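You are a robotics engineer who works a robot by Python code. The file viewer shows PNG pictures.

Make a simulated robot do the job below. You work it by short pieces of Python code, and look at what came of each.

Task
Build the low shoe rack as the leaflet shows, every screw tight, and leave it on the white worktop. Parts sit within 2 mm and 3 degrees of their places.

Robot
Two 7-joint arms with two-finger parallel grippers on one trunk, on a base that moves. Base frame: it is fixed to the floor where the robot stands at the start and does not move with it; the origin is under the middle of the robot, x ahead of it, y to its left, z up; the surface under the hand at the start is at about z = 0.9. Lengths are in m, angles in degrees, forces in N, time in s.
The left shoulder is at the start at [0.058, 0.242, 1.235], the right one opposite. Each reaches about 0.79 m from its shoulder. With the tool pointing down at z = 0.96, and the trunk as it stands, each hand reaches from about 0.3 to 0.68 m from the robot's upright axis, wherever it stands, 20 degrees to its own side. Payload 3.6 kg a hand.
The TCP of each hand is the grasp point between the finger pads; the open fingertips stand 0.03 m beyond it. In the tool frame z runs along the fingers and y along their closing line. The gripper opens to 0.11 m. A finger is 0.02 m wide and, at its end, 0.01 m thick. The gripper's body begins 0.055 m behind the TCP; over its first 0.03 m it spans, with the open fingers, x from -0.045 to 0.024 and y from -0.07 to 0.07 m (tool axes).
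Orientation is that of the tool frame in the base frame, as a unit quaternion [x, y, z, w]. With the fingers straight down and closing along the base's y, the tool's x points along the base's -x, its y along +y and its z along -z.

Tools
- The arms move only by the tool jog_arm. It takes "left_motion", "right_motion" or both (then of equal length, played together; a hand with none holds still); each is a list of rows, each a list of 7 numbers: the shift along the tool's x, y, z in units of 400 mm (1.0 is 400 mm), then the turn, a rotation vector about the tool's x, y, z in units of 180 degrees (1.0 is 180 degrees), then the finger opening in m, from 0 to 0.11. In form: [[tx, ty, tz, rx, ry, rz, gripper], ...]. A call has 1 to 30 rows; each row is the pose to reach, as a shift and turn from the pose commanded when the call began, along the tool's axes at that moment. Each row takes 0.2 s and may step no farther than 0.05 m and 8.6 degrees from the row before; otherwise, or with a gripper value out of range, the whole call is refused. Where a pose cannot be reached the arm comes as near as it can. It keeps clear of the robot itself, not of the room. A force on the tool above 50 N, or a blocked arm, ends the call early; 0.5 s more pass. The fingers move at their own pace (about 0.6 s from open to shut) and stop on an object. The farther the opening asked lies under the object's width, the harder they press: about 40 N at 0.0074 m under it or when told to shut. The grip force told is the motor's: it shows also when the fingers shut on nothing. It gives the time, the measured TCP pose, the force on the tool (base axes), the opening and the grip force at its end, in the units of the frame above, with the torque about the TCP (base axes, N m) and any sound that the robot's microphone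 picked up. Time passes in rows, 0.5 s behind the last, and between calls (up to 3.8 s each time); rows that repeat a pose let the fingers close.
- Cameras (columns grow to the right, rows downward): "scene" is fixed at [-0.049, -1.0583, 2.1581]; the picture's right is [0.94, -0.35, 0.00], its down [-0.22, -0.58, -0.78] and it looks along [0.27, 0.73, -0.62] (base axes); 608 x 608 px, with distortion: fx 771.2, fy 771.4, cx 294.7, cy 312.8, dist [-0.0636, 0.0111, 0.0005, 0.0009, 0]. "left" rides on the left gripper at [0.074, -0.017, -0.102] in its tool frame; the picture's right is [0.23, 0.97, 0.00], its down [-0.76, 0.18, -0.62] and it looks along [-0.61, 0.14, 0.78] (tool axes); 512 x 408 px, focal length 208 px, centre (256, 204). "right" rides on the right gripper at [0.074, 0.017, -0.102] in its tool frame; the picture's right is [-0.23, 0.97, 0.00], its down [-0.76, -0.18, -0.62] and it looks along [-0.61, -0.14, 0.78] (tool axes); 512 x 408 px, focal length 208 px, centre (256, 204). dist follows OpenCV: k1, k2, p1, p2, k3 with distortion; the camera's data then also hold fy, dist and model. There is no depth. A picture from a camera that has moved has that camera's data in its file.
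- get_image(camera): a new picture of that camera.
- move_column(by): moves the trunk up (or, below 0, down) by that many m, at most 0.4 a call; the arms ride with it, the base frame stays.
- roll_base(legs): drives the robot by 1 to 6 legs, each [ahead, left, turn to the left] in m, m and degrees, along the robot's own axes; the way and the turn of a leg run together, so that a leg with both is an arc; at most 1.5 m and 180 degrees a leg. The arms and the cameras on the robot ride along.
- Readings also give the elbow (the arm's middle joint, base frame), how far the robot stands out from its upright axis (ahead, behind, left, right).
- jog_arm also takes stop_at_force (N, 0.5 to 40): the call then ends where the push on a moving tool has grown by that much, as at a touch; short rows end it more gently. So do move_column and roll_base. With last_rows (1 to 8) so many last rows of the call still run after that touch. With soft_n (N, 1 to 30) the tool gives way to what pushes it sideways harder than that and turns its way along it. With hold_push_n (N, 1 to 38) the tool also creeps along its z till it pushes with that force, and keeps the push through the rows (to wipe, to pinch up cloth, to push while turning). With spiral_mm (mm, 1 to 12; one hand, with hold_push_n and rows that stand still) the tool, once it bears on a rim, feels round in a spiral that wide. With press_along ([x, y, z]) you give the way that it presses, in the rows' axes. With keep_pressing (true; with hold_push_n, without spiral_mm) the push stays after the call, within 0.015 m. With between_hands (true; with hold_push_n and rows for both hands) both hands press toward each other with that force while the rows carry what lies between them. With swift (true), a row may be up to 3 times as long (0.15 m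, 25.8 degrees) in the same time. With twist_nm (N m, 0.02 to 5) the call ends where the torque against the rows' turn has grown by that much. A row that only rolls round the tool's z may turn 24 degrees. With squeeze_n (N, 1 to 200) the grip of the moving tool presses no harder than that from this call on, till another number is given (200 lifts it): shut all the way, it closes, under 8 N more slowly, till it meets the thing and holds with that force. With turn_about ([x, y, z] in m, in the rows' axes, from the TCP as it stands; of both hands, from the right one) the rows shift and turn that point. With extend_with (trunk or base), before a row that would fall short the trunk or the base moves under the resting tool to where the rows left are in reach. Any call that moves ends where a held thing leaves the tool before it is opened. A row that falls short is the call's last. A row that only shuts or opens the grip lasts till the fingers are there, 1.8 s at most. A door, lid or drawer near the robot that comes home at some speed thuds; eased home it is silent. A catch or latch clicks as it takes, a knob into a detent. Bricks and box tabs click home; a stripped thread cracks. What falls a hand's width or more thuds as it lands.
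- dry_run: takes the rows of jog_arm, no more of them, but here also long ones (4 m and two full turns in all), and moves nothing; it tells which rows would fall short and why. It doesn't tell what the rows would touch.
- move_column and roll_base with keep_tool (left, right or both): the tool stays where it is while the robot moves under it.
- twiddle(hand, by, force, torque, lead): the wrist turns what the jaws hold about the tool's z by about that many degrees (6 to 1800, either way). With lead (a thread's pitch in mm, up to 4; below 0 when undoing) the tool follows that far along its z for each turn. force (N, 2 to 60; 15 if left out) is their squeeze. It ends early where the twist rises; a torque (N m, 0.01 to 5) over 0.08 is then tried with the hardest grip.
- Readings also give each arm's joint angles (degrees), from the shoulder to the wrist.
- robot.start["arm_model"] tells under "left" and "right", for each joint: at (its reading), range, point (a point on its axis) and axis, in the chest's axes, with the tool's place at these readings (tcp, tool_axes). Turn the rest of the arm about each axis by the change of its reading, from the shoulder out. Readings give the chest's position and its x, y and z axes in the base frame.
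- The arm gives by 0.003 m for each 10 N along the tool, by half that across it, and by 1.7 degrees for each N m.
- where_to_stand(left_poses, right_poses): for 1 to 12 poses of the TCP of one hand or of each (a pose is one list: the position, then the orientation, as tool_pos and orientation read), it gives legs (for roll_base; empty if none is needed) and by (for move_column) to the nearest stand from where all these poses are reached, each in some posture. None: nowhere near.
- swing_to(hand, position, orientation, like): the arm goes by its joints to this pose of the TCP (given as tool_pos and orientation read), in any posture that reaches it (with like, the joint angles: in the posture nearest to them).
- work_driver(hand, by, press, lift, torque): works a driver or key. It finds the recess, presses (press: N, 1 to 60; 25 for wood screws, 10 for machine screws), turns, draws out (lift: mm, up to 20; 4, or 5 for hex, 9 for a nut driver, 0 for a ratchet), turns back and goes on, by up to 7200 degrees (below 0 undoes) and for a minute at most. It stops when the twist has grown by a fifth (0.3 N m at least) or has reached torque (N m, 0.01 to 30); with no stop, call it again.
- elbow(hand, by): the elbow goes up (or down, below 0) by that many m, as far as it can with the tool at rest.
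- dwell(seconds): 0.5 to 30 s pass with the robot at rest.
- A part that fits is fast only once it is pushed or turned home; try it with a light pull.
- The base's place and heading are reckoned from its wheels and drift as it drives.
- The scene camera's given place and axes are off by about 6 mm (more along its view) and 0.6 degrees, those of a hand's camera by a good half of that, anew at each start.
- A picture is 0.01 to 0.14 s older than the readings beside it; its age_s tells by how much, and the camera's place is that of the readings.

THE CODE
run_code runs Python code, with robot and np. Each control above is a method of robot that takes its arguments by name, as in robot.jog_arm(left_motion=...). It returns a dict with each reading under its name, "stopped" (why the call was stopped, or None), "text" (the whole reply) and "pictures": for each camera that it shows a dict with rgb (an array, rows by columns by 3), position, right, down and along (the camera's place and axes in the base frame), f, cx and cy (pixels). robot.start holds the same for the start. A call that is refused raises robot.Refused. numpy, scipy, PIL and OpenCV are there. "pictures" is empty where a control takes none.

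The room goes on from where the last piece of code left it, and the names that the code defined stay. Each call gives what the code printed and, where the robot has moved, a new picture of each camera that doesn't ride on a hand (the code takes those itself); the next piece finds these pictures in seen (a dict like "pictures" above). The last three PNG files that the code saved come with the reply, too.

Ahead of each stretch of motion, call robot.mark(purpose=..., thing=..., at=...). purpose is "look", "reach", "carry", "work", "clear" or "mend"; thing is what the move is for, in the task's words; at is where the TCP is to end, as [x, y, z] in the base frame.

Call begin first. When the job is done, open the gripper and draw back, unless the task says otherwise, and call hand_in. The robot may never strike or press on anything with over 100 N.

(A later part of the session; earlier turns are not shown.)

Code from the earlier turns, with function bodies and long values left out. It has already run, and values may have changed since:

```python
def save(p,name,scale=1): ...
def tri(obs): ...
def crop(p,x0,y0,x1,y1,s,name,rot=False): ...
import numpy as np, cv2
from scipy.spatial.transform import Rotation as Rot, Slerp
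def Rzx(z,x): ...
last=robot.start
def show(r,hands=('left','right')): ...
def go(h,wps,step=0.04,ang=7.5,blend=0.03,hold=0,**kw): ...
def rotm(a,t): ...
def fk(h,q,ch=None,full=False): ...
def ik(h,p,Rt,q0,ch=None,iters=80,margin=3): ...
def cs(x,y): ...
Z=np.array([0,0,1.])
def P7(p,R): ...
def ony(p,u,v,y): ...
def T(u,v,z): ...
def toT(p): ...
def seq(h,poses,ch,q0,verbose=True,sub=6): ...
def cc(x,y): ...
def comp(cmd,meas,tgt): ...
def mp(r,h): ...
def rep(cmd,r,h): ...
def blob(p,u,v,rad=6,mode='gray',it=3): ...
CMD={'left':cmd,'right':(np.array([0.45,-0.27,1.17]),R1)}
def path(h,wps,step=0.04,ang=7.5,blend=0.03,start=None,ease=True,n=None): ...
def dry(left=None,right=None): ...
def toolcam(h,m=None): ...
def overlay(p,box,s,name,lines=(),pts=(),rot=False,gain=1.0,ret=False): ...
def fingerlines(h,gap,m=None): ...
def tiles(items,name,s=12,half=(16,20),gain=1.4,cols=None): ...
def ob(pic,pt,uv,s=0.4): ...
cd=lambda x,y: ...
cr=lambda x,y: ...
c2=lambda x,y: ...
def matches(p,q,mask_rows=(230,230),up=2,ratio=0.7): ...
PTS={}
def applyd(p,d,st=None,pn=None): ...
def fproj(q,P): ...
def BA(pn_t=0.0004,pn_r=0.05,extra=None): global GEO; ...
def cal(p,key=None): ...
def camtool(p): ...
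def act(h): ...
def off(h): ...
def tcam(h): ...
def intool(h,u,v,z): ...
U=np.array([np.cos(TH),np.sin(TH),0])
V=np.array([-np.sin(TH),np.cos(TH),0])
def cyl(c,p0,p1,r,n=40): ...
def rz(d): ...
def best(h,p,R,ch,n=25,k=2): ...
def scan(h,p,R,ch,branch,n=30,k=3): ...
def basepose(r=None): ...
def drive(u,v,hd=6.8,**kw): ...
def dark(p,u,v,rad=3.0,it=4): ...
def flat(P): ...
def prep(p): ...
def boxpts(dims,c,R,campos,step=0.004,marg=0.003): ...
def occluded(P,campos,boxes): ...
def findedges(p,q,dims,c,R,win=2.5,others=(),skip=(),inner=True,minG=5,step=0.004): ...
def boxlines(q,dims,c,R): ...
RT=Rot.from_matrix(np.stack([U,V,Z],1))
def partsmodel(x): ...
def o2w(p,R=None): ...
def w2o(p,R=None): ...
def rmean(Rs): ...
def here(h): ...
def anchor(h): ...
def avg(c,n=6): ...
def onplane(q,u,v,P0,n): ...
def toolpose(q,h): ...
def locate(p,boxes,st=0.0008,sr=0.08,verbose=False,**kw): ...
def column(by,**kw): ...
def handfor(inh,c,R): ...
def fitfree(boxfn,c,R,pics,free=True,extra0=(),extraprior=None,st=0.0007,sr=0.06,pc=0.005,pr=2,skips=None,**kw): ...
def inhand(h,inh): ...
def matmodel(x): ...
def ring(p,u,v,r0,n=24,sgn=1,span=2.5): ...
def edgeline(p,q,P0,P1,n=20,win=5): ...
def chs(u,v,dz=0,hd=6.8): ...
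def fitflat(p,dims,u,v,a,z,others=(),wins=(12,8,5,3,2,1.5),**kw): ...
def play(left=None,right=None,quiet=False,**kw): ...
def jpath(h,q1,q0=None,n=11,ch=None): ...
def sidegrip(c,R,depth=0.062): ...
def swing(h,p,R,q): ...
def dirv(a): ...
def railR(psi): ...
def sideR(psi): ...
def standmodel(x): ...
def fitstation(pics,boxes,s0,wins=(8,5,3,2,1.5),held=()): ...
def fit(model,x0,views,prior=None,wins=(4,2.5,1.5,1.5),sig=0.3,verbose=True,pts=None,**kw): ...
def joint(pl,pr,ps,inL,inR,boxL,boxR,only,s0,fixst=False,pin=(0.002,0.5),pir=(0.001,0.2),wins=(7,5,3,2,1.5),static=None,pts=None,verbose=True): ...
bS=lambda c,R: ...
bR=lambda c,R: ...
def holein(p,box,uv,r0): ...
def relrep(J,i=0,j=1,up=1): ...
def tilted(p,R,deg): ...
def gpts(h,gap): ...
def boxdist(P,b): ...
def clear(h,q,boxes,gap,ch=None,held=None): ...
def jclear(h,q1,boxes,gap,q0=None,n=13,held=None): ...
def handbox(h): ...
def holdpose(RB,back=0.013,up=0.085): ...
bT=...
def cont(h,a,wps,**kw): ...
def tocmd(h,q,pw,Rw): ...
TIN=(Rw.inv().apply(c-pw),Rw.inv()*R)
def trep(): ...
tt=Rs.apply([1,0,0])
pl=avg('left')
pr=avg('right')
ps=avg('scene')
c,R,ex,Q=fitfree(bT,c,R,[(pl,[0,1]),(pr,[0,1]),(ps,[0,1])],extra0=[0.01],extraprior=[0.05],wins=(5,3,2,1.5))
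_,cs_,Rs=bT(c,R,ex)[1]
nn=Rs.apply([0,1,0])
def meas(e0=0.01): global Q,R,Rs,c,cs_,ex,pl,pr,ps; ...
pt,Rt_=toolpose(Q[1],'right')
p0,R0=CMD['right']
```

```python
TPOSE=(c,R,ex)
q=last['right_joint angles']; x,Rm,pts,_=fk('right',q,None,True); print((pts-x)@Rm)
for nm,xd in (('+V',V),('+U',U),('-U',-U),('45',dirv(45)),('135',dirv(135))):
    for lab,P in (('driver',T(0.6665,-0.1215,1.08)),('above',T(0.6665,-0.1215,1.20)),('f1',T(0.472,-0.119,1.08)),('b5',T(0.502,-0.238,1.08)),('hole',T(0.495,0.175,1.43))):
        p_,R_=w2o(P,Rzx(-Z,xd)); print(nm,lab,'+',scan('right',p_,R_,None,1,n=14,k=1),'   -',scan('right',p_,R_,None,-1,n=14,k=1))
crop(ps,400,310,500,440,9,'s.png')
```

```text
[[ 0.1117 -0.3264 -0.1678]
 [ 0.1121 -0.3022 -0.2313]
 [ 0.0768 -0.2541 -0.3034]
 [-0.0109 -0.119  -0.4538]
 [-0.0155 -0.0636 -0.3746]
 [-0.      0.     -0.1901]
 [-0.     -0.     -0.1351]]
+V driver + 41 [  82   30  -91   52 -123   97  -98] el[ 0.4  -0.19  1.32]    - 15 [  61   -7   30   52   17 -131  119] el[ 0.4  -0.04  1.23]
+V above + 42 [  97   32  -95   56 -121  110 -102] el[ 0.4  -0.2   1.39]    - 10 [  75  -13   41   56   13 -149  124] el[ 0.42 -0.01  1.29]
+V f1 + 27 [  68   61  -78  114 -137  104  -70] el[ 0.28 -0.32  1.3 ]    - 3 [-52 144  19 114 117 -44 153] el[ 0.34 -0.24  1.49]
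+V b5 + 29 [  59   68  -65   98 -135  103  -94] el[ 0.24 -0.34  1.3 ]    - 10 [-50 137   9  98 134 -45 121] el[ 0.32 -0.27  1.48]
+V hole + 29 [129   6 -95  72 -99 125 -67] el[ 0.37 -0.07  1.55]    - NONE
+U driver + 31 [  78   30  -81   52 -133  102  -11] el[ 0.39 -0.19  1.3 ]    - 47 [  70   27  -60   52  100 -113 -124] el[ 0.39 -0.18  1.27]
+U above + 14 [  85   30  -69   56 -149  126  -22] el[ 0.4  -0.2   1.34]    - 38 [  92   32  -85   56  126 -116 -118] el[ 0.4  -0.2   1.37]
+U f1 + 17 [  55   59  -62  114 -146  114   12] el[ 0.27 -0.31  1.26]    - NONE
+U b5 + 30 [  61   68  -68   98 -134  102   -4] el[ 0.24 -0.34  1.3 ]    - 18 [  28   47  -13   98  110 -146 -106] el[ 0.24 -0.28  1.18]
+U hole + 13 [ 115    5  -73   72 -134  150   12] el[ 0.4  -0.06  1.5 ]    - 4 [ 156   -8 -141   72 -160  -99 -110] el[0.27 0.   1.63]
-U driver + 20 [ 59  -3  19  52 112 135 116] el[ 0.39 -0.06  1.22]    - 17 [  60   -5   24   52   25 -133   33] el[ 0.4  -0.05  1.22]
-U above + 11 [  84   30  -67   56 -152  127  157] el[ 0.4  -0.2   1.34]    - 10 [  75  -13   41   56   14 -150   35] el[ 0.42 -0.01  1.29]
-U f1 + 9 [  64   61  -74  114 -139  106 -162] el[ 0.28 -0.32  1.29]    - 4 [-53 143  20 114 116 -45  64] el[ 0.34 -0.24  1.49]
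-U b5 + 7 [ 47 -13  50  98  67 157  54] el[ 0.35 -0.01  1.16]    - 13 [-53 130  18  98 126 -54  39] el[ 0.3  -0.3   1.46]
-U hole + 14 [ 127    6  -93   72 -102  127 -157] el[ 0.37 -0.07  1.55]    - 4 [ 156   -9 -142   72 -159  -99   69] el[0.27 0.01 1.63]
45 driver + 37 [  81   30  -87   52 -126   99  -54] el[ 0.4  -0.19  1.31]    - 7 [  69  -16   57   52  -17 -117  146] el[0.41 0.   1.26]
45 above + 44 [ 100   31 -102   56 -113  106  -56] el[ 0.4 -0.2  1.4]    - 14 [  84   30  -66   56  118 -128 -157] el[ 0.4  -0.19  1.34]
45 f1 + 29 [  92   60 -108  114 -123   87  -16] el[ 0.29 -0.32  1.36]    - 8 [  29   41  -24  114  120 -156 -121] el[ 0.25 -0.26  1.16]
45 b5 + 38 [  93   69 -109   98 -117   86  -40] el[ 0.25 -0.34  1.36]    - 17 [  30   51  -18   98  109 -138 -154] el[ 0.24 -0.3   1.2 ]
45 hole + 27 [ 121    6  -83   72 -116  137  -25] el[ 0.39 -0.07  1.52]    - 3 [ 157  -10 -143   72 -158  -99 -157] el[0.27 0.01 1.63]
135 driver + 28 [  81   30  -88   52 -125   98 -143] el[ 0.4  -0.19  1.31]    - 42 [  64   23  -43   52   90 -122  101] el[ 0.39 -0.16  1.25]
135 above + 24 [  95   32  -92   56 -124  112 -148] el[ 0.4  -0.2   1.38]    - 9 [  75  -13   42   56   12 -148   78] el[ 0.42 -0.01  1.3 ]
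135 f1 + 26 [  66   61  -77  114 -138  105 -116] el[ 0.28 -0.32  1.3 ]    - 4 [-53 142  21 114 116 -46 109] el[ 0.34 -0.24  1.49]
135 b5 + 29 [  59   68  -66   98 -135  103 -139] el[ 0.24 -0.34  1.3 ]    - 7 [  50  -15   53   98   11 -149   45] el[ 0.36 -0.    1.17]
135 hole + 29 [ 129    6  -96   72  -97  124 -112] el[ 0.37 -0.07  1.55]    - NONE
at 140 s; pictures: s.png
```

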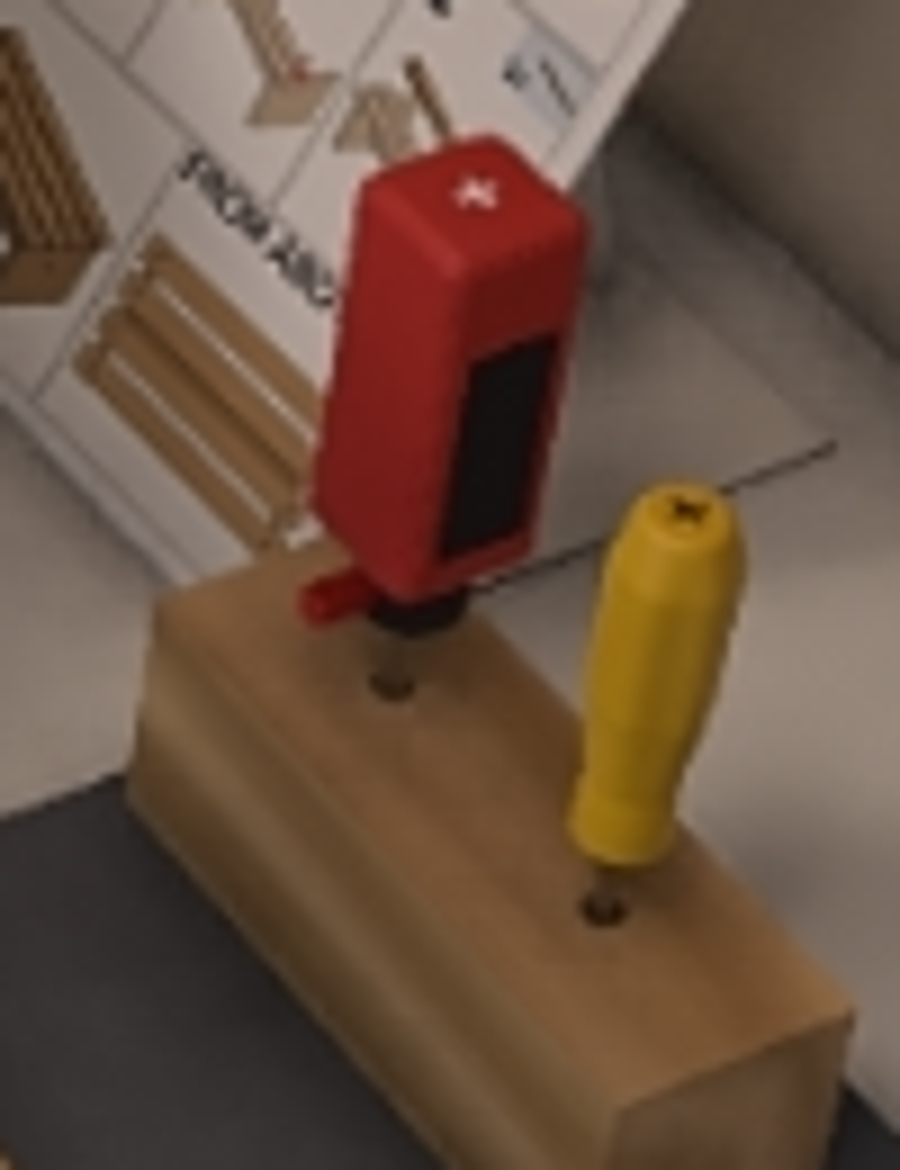

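```python
RD=Rzx(-Z,U)
pa,Ra=w2o(T(0.6665,-0.1215,1.180),RD)
p0,R0=CMD['right']
sl=Slerp([0,1],Rot.concatenate([R0,Ra]))
a=path('right',[(p0+0.035*tt-0.01*nn,sl(0.04),0.01),(pa+0.05*Z-0.02*U+0.01*V,sl(0.85),0.066),(pa,Ra,0.066)],step=0.045,ang=8)
print(len(a)); dry(right=a)
DRVB=((0.04,0.04,0.115),T(0.6665,-0.1215,1.133-0.0575),RT)
q=last['right_joint angles']
for p_,R_,g in a:
    q,e=ik('right',p_,R_,q); print(np.round(toT(o2w(p_)),3),round(g,3),np.round(q),round(e,4),np.round(clear('right',q,bT(c,R,ex)+[DRVB],g),3))
```

```text
15
every row is in reach
[0.493 0.02  1.253] 0.007 [ 33.  66. -43. 123. -43.  25. -80.] 0.0 [0.106 0.024 0.141]
[0.51  0.001 1.252] 0.014 [ 42.  70. -50. 122. -47.  24. -68.] 0.0 [0.123 0.047 0.13 ]
[ 0.523 -0.01   1.25 ] 0.019 [ 56.  73. -63. 121. -59.  22. -49.] 0.0001 [0.134 0.063 0.126]
[ 0.537 -0.02   1.248] 0.024 [ 67.  73. -72. 120. -74.  25. -29.] 0.0001 [0.146 0.078 0.125]
[ 0.55  -0.031  1.246] 0.029 [ 75.  72. -77. 119. -85.  32. -15.] 0.0001 [0.158 0.089 0.125]
[ 0.563 -0.042  1.243] 0.034 [ 80.  70. -79. 116. -93.  40.  -7.] 0.0001 [0.172 0.094 0.113]
[ 0.576 -0.053  1.241] 0.039 [ 84.  68. -81. 113. -99.  49.  -2.] 0.0001 [0.186 0.103 0.096]
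[ 0.589 -0.064  1.239] 0.044 [  87.   64.  -82.  108. -102.   58.   -0.] 0.0001 [0.2   0.109 0.082]
[ 0.602 -0.075  1.237] 0.049 [  91.   61.  -85.  103. -105.   67.    1.] 0.0001 [0.208 0.118 0.071]
[ 0.615 -0.086  1.235] 0.054 [  94.   57.  -87.   97. -107.   76.    1.] 0.0001 [0.214 0.129 0.065]
[ 0.628 -0.096  1.233] 0.059 [  97.   52.  -90.   89. -109.   83.   -1.] 0.0001 [0.221 0.143 0.062]
[ 0.641 -0.107  1.23 ] 0.064 [ 100.   47.  -94.   81. -110.   91.   -3.] 0.0001 [0.229 0.158 0.06 ]
[ 0.652 -0.114  1.215] 0.066 [ 100.   41.  -98.   72. -111.   96.   -5.] 0.0001 [0.234 0.171 0.048]
[ 0.662 -0.119  1.191] 0.066 [  99.   35. -101.   62. -112.  100.   -7.] 0.0002 [0.239 0.184 0.028]
[ 0.666 -0.121  1.18 ] 0.066 [  98.   32. -103.   56. -112.  102.   -9.] 0.0001 [0.242 0.19  0.021]
at 140 s; pictures: scene
```

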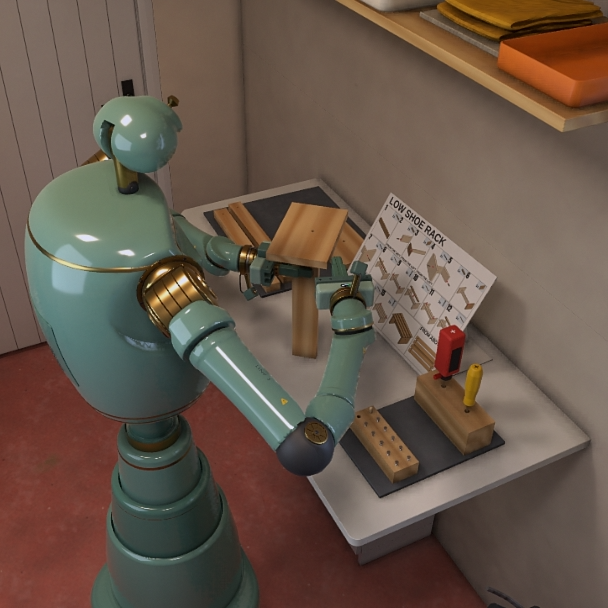

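```python
robot.mark(purpose='reach',thing='electric driver',at=[float(x) for x in w2o(T(0.6665,-0.1215,1.08))])
r=play(right=a); show(last,['left'])
pr=avg('right'); ps=avg('scene'); qr=cal(pr)
overlay(pr,(140,60,380,300),4,'r.png',lines=boxlines(qr,*DRVB),pts=fproj(qr,np.array([T(0.6665,-0.1215,0.981),T(0.667,-0.205,0.981)])))
save(pr,'r2.png',2)
```

```text
t 143.1 stopped: None
  right [ 0.6781 -0.0341  1.1812] [ 0.998  0.059  0.001 -0.001] F [1.1, -0.2, 0.3] M [0.0, -0.01, 0.01] gap 0.0661 0.0 q [97.7, 32.8, -101.4, 58.2, -113.6, 103.0, -7.9]
  | right joints allow a turn about the tool's z of: [200.0, -160.0]
right cmd [ 0.681  -0.0339  1.18  ] meas-cmd [-2.8916 -0.1933  1.2   ] [ 0.1212 -0.1077 -0.0037]
t 143.1 stopped: None
  left [0.4529 0.2565 1.1588] [ 0.21   0.674 -0.21   0.676] F [-0.6, 1.2, 2.9] M [0.2, 0.24, -0.04] gap 0.0176 40.0 q [30.8, 40.5, -71.3, 128.3, -30.6, -42.2, 90.2]
  | right joints allow a turn about the tool's z of: [200.0, -160.0]
at 143 s; pictures: scene, r.png, r2.png
```

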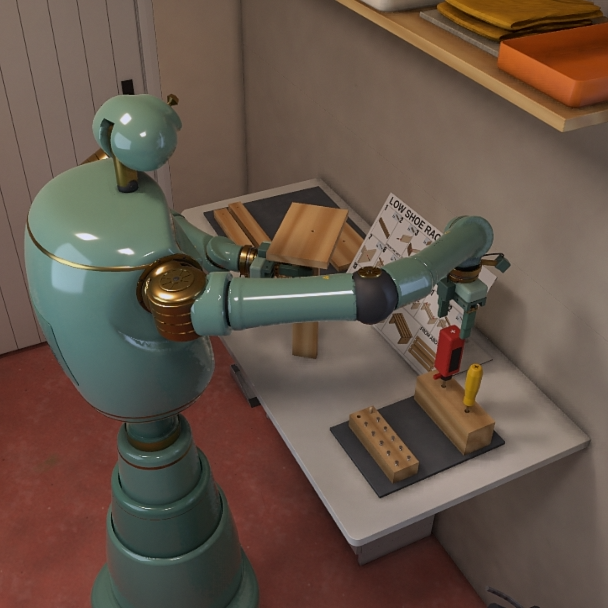

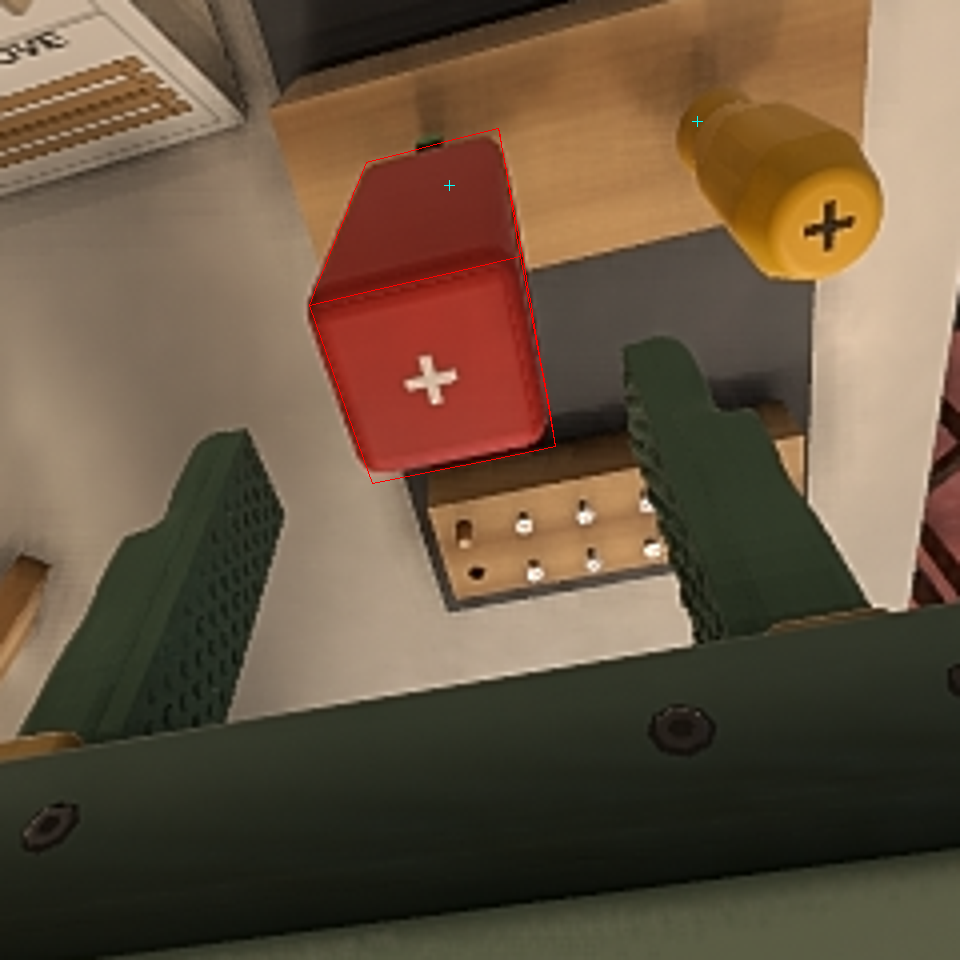

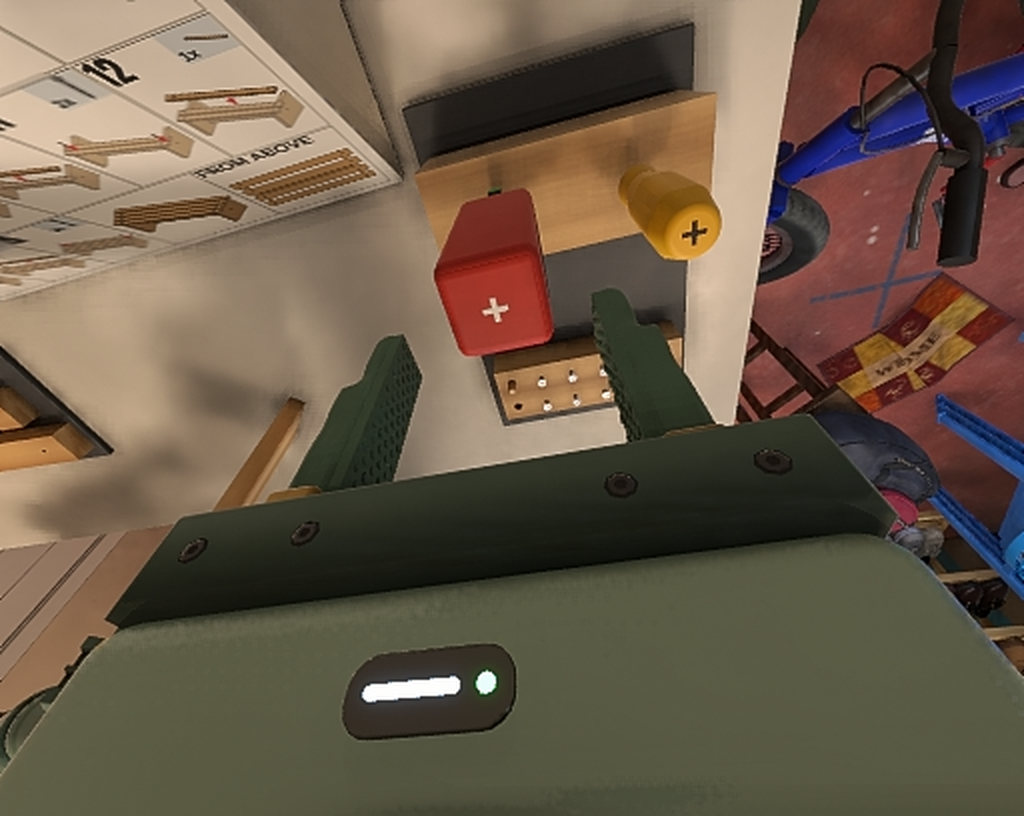

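```python
def bright(p,u,v,rad=3.0,ch=1):
    pp=dict(p); im=np.asarray(p['rgb'],float); pp['rgb']=255-im[...,[ch,ch,ch]]; return dark(pp,u,v,rad)
a1=bright(pr,247.5,154.8,8); a2=bright(ps,452.8,331.2,3); print(a1,a2)
qs=cal(ps)
X,res=tri([(qr,*a1),(qs,*a2)]); print(toT(X),res)
def drvmodel(x):
    Rd=Rot.from_rotvec(x[3:6])*RT; top=X+x[:3]
    return [((x[6],x[6],x[7]),top-Rd.apply([0,0,x[7]/2]),Rd)]
x,sd=fit(drvmodel,np.r_[np.zeros(6),0.039,0.114],[(pr,qr),(ps,qs)],prior=lambda x:np.r_[x[:3]/0.001,x[3:6]/0.03,(x[6]-0.039)/0.002,(x[7]-0.114)/0.004],wins=(3,2,1.5))
print(toT(X+x[:3]),np.degrees(toT(x[3:6])),x[6:],sd)
b=drvmodel(x)[0]
overlay(pr,(190,75,310,195),8,'r.png',lines=boxlines(qr,*b),pts=[a1])
overlay(ps,(420,315,490,400),10,'s.png',lines=boxlines(qs,*b),pts=[a2,fproj(qs,np.array([T(0.6665,-0.1215,0.981)]))[0]],gain=1.5)
```

```text
(np.float64(247.8166698695262), np.float64(155.03647269210634)) (np.float64(453.08076117103366), np.float64(331.48729835211105))
[ 0.6682 -0.1202  1.1362] [array([-0.2,  0.3]), array([0.1, 0.1])]
  view 0 box 0 e0:9:-0.08 e1:5:-0.07 e3:9:+0.11 e5:9:-0.05 e6:9:-0.01 e7:8:+0.82 e8:23:+0.12 e10:16:+0.07 e11:28:-0.27
  view 1 box 0 e0:6:+0.11 e1:5:-0.35 e3:9:-0.01 e4:8:+0.23 e5:2:-1.09 e7:2:+0.24 e8:11:-0.34 e9:26:-0.02 e10:24:+0.82
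[ 0.6684 -0.1202  1.1344] [-1.121   0.8627  0.8926] [0.0385 0.1143] [0.0002 0.0001 0.0004 0.0023 0.003  0.0066 0.0002 0.0007]
at 143 s; pictures: r.png, s.png
```

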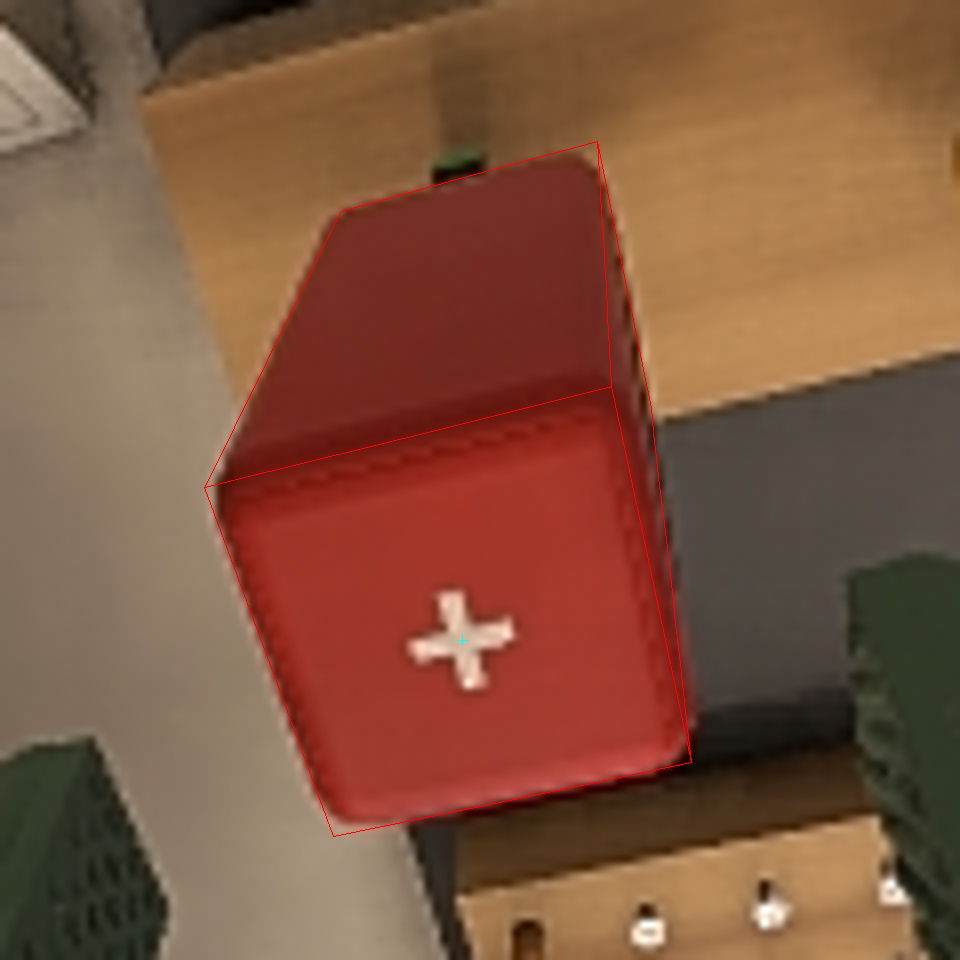

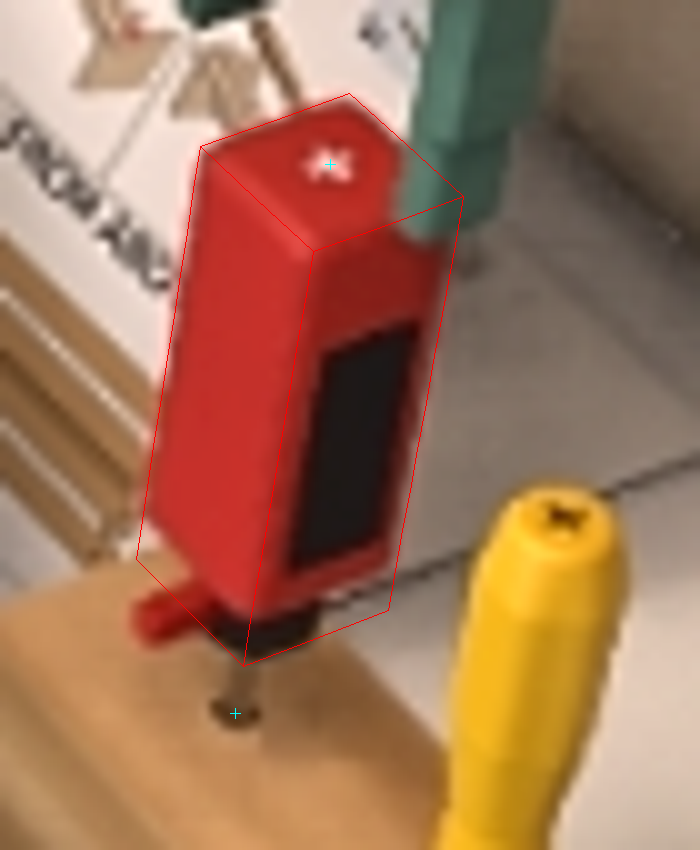

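```python
def drvmodel(x):
    Rd=Rot.from_rotvec(x[3:6])*RT; top=X+x[:3]
    return [((x[6],x[8],x[7]),top-Rd.apply([0,0,x[7]/2]),Rd)]
x,sd=fit(drvmodel,np.r_[np.zeros(6),0.039,0.100,0.039],[(pr,qr),(ps,qs)],prior=lambda x:np.r_[x[:3]/0.001,x[3:6]/0.03,(x[6]-0.039)/0.002,(x[7]-0.100)/0.002,(x[8]-0.039)/0.002],wins=(3,2,1.5))
print(toT(X+x[:3]),np.degrees(toT(x[3:6])),x[6:],sd)
b=drvmodel(x)[0]
overlay(pr,(190,75,310,195),8,'r.png',lines=boxlines(qr,*b),pts=[a1])
overlay(ps,(420,315,490,400),10,'s.png',lines=boxlines(qs,*b),pts=[a2,fproj(qs,np.array([T(0.6665,-0.1215,0.981)]))[0]],gain=1.5)
print('tool',toT(toolpose(qr,'right')[0]),np.degrees((toolpose(qr,'right')[1]*RD.inv()).as_rotvec()))
```

```text
view 0 box 0 e0:4:-0.34 e1:5:-0.09 e3:9:+0.06 e5:9:-0.08 e6:9:-0.16 e7:9:-0.21 e8:10:-0.06 e10:5:-0.10 e11:25:+0.16
  view 1 box 0 e0:7:+0.71 e1:5:-0.30 e3:9:+0.00 e4:9:+0.33 e7:2:+0.10 e8:9:-0.45 e9:25:+0.18 e10:21:+0.89
[ 0.6679 -0.1198  1.1342] [-1.2469 -0.4528  0.3182] [0.0382 0.1036 0.0381] [0.0002 0.0001 0.0003 0.0029 0.0034 0.0061 0.0003 0.0008 0.0002]
tool [ 0.6637 -0.1218  1.1815] [ 0.2053 -0.2054  0.0528]
at 143 s; pictures: r.png, s.png
```

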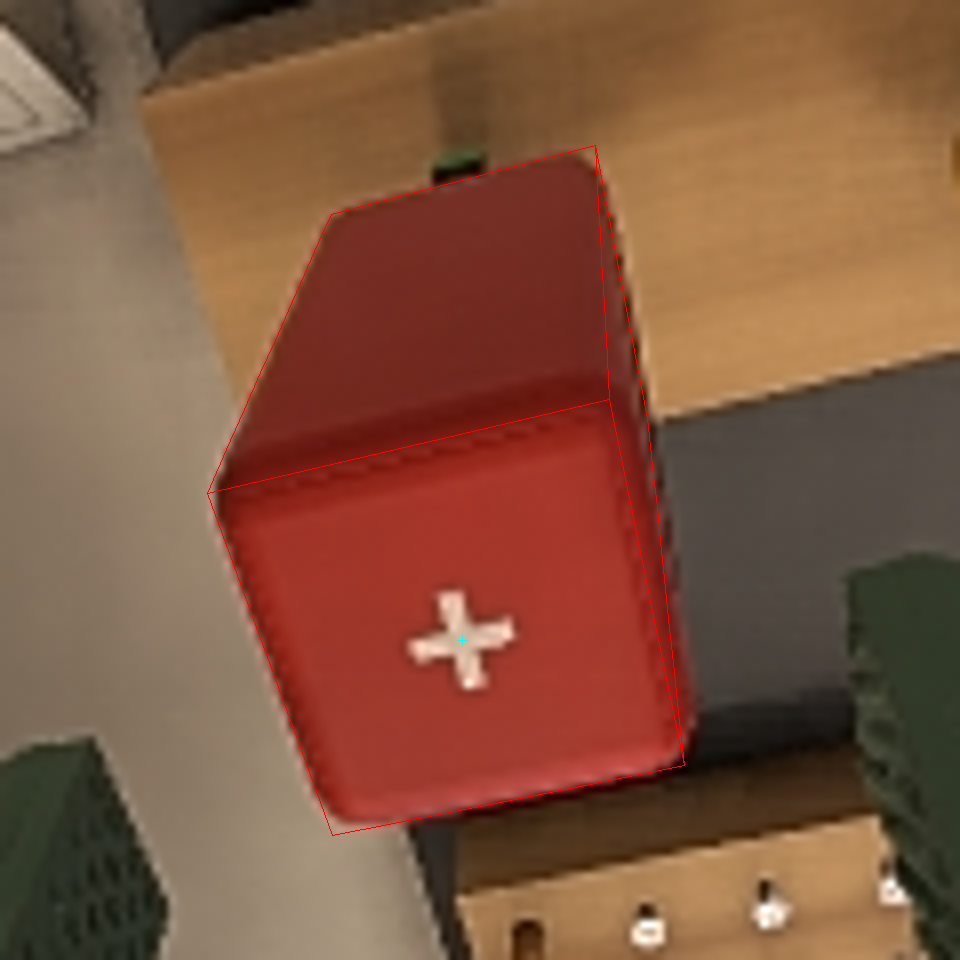

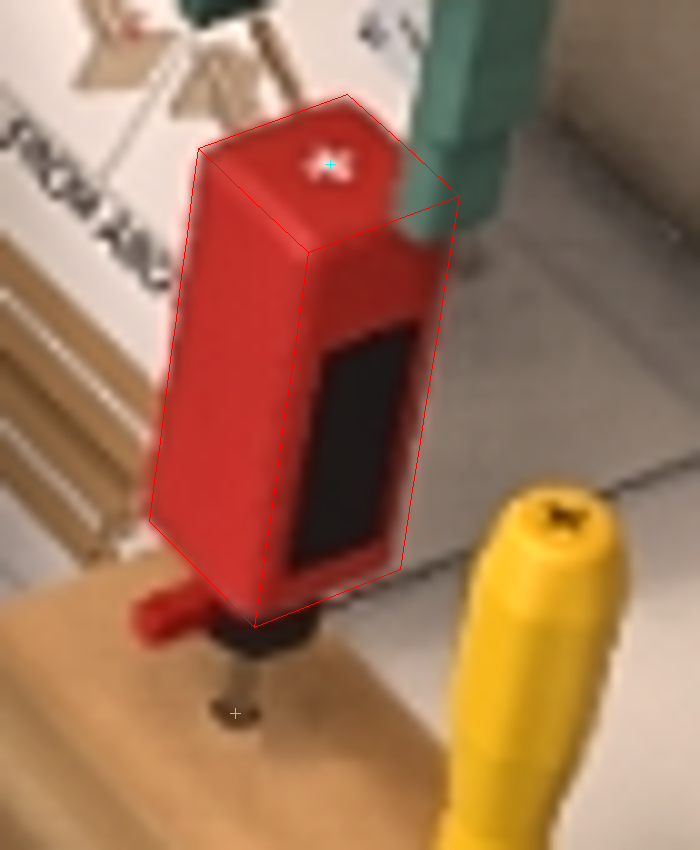

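```python
pg,Rg=tocmd('right',qr,T(0.6678,-0.1203,1.083),rz(0.4)*RD)
p0,R0=CMD['right']
a=path('right',[(pg+0.06*Z,Rg,0.062),(pg,Rg,0.058)],step=0.035)
a+= [(pg,Rg,0.0)]*2
r=play(right=a)
pr=avg('right'); ps=avg('scene'); save(pr,'r.png',2); crop(ps,400,270,520,420,7,'s.png')
```

```text
t 145.0 stopped: None
  right [ 0.682  -0.0314  1.085 ] [ 0.998  0.064 -0.001  0.005] F [0.2, -3.0, 1.4] M [-0.25, 0.06, 0.02] gap 0.042 39.8 q [86.8, 29.1, -100.3, 51.6, -113.7, 92.5, -5.9]
  | right joints allow a turn about the tool's z of: [180.0, -160.0]
right cmd [ 0.6845 -0.0323  1.0815] meas-cmd [-2.4903  0.9394  3.4804] [-0.3734 -0.1264  0.2219]
at 145 s; pictures: scene, r.png, s.png
```

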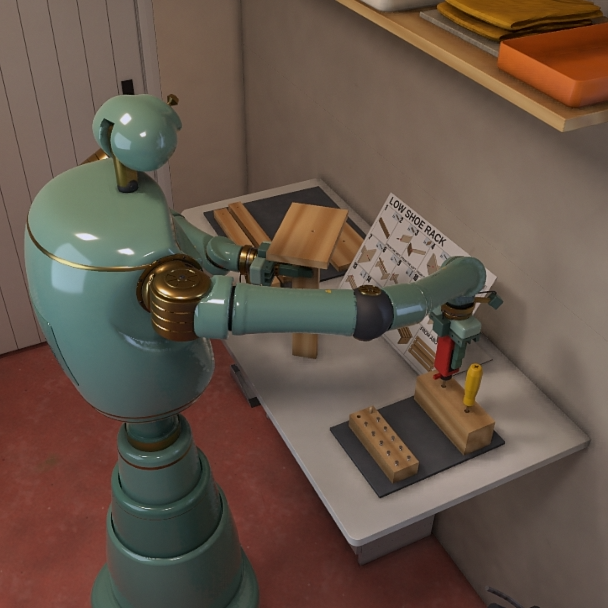

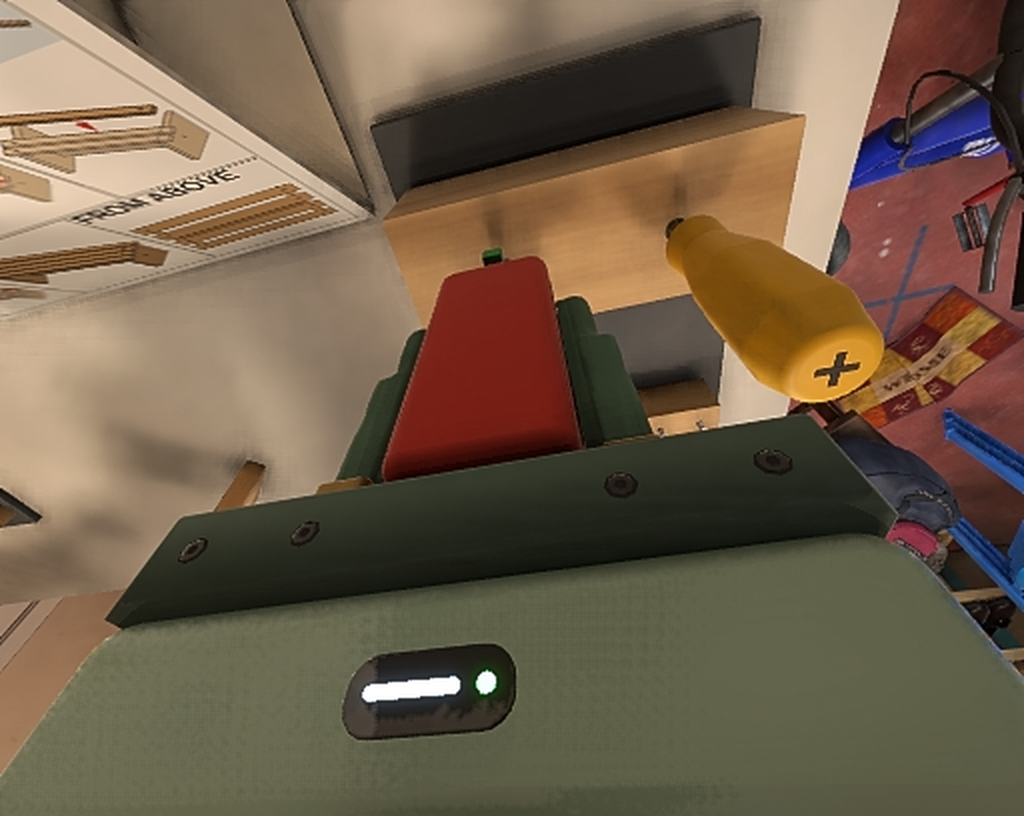

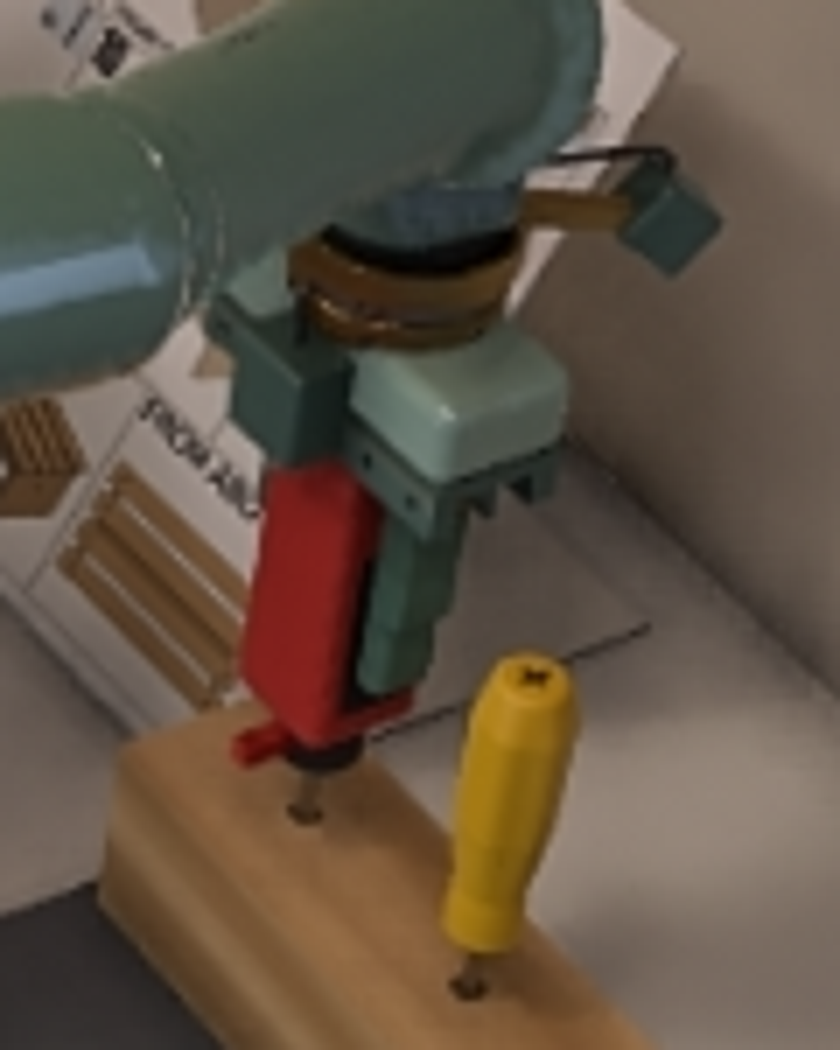

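```python
DHOME=o2w(*here('right')); DHOMEcmd=o2w(*CMD['right']); DHOMEpic=pr; print(toT(DHOME[0]))
RW=Rzx(-Z,dirv(45))
p0,R0=CMD['right']
pf,Rf=w2o(np.r_[PTS['f1'][:2],1.160],RW)
robot.mark(purpose='reach',thing='screw for the first side',at=[float(x) for x in pf])
a=path('right',[(p0+0.088*Z,None),(p0+0.095*Z-0.05*U,None),(pf,Rf)],step=0.04,blend=0.012)
for p_,R_,g in a: print(np.round(toT(p_),3),end=' ')
r=play(right=a)
pr=avg('right'); ps=avg('scene'); pl=avg('left'); save(pr,'r.png',2); crop(ps,330,280,450,470,6,'s.png'); save(pl,'l.png',2)
```

```text
[ 0.6681 -0.1194  1.0848]
[ 0.676 -0.113  1.102] [ 0.676 -0.113  1.14 ] [ 0.667 -0.113  1.17 ] [ 0.631 -0.113  1.176] [ 0.605 -0.113  1.174] [ 0.582 -0.113  1.172] [ 0.559 -0.112  1.169] [ 0.535 -0.112  1.166] [ 0.512 -0.112  1.164] [ 0.488 -0.112  1.161] [ 0.478 -0.111  1.16 ] t 147.6 stopped: None
  right [ 0.4864 -0.0519  1.1603] [ 0.9    0.436  0.    -0.001] F [0.7, -0.4, -4.1] M [0.0, 0.02, 0.03] gap 0.042 39.4 q [102.0, 62.4, -105.5, 117.7, -118.9, 98.5, -20.7]
  | right joints allow a turn about the tool's z of: [200.0, -150.0]
right cmd [ 0.4878 -0.0541  1.16  ] meas-cmd [-1.3546  2.206   0.3   ] [ 0.1031  0.05   -0.0751]
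at 148 s; pictures: scene, r.png, s.png, l.png
```

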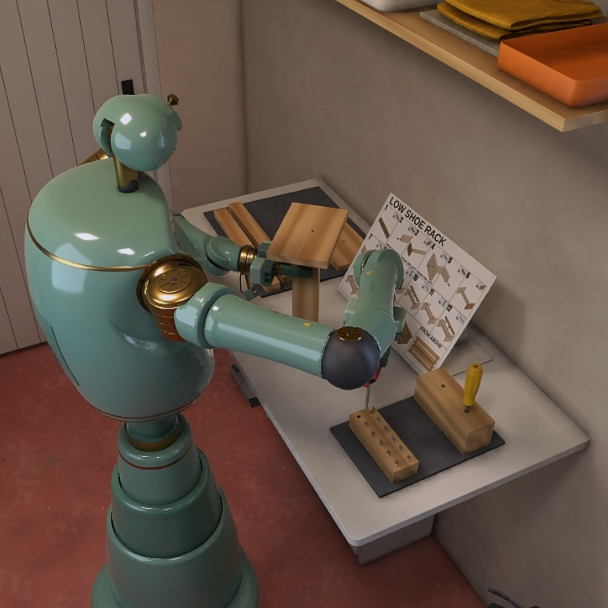

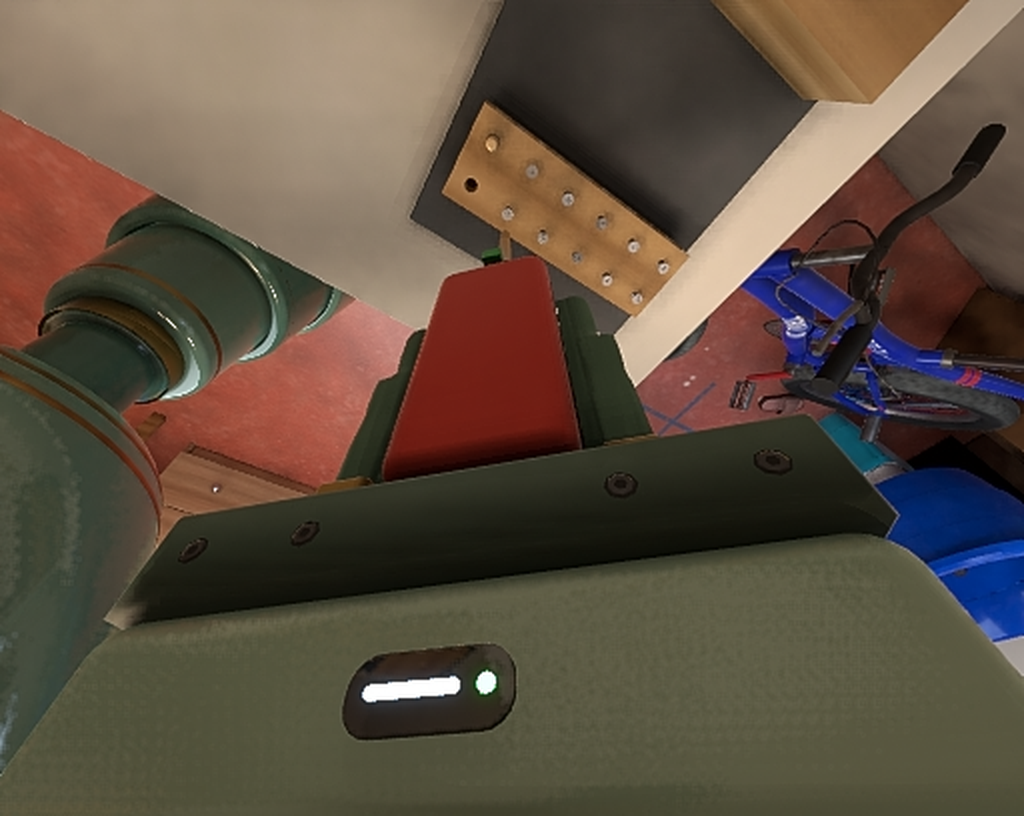

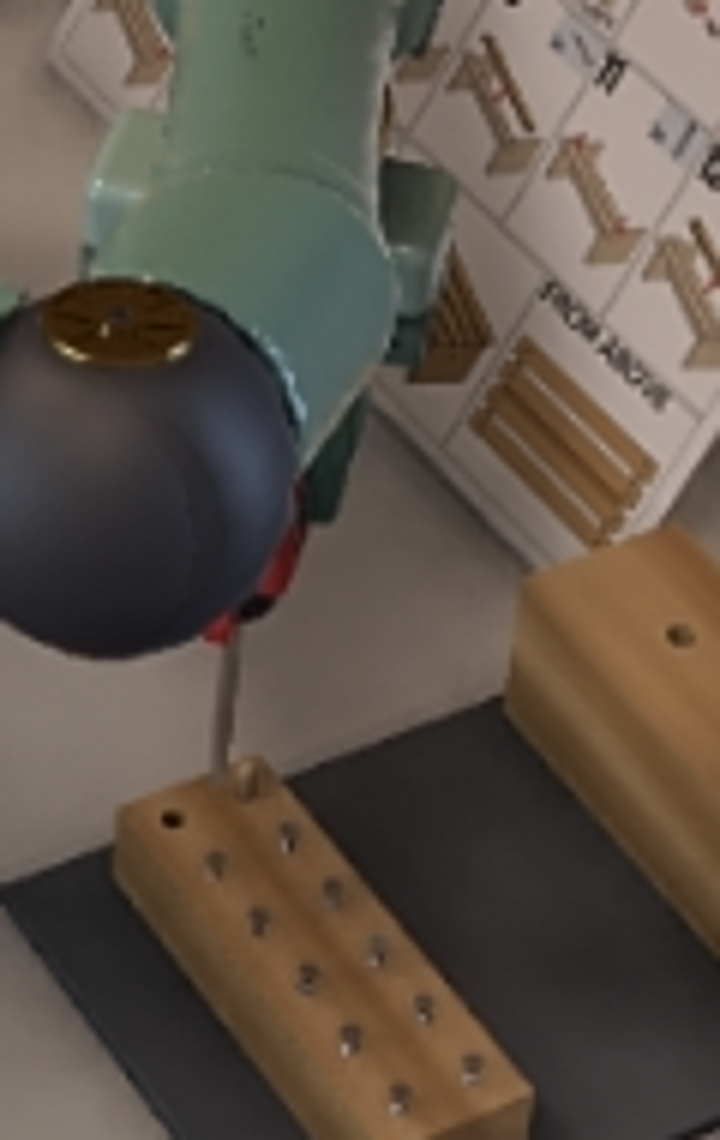

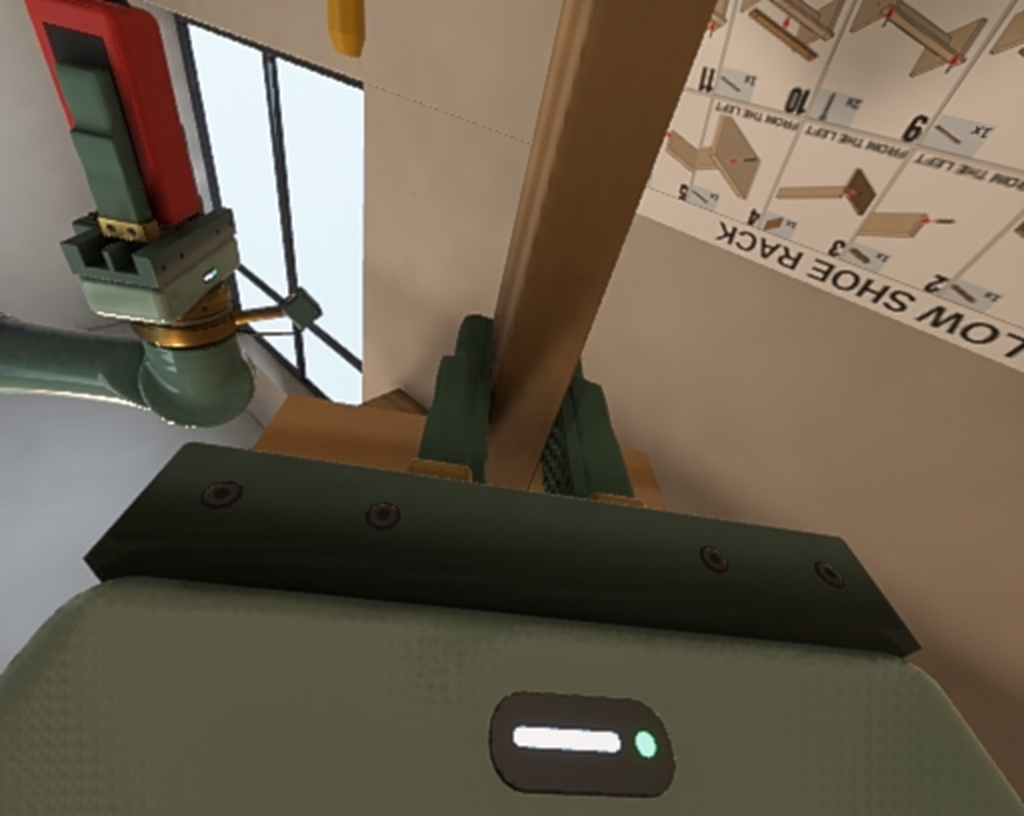

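```python
pr=avg('right',12); ps=avg('scene',12)
tiles([(pr,252,114)],'a.png',s=22,half=(20,22),gain=1.3)
tiles([(ps,367,410)],'b.png',s=18,half=(22,28),gain=1.8)
crop(pr,220,55,350,165,8,'c.png')
```

```text
tile origin 232 92 scale 22
tile origin 345 382 scale 18
at 148 s; pictures: a.png, b.png, c.png
```

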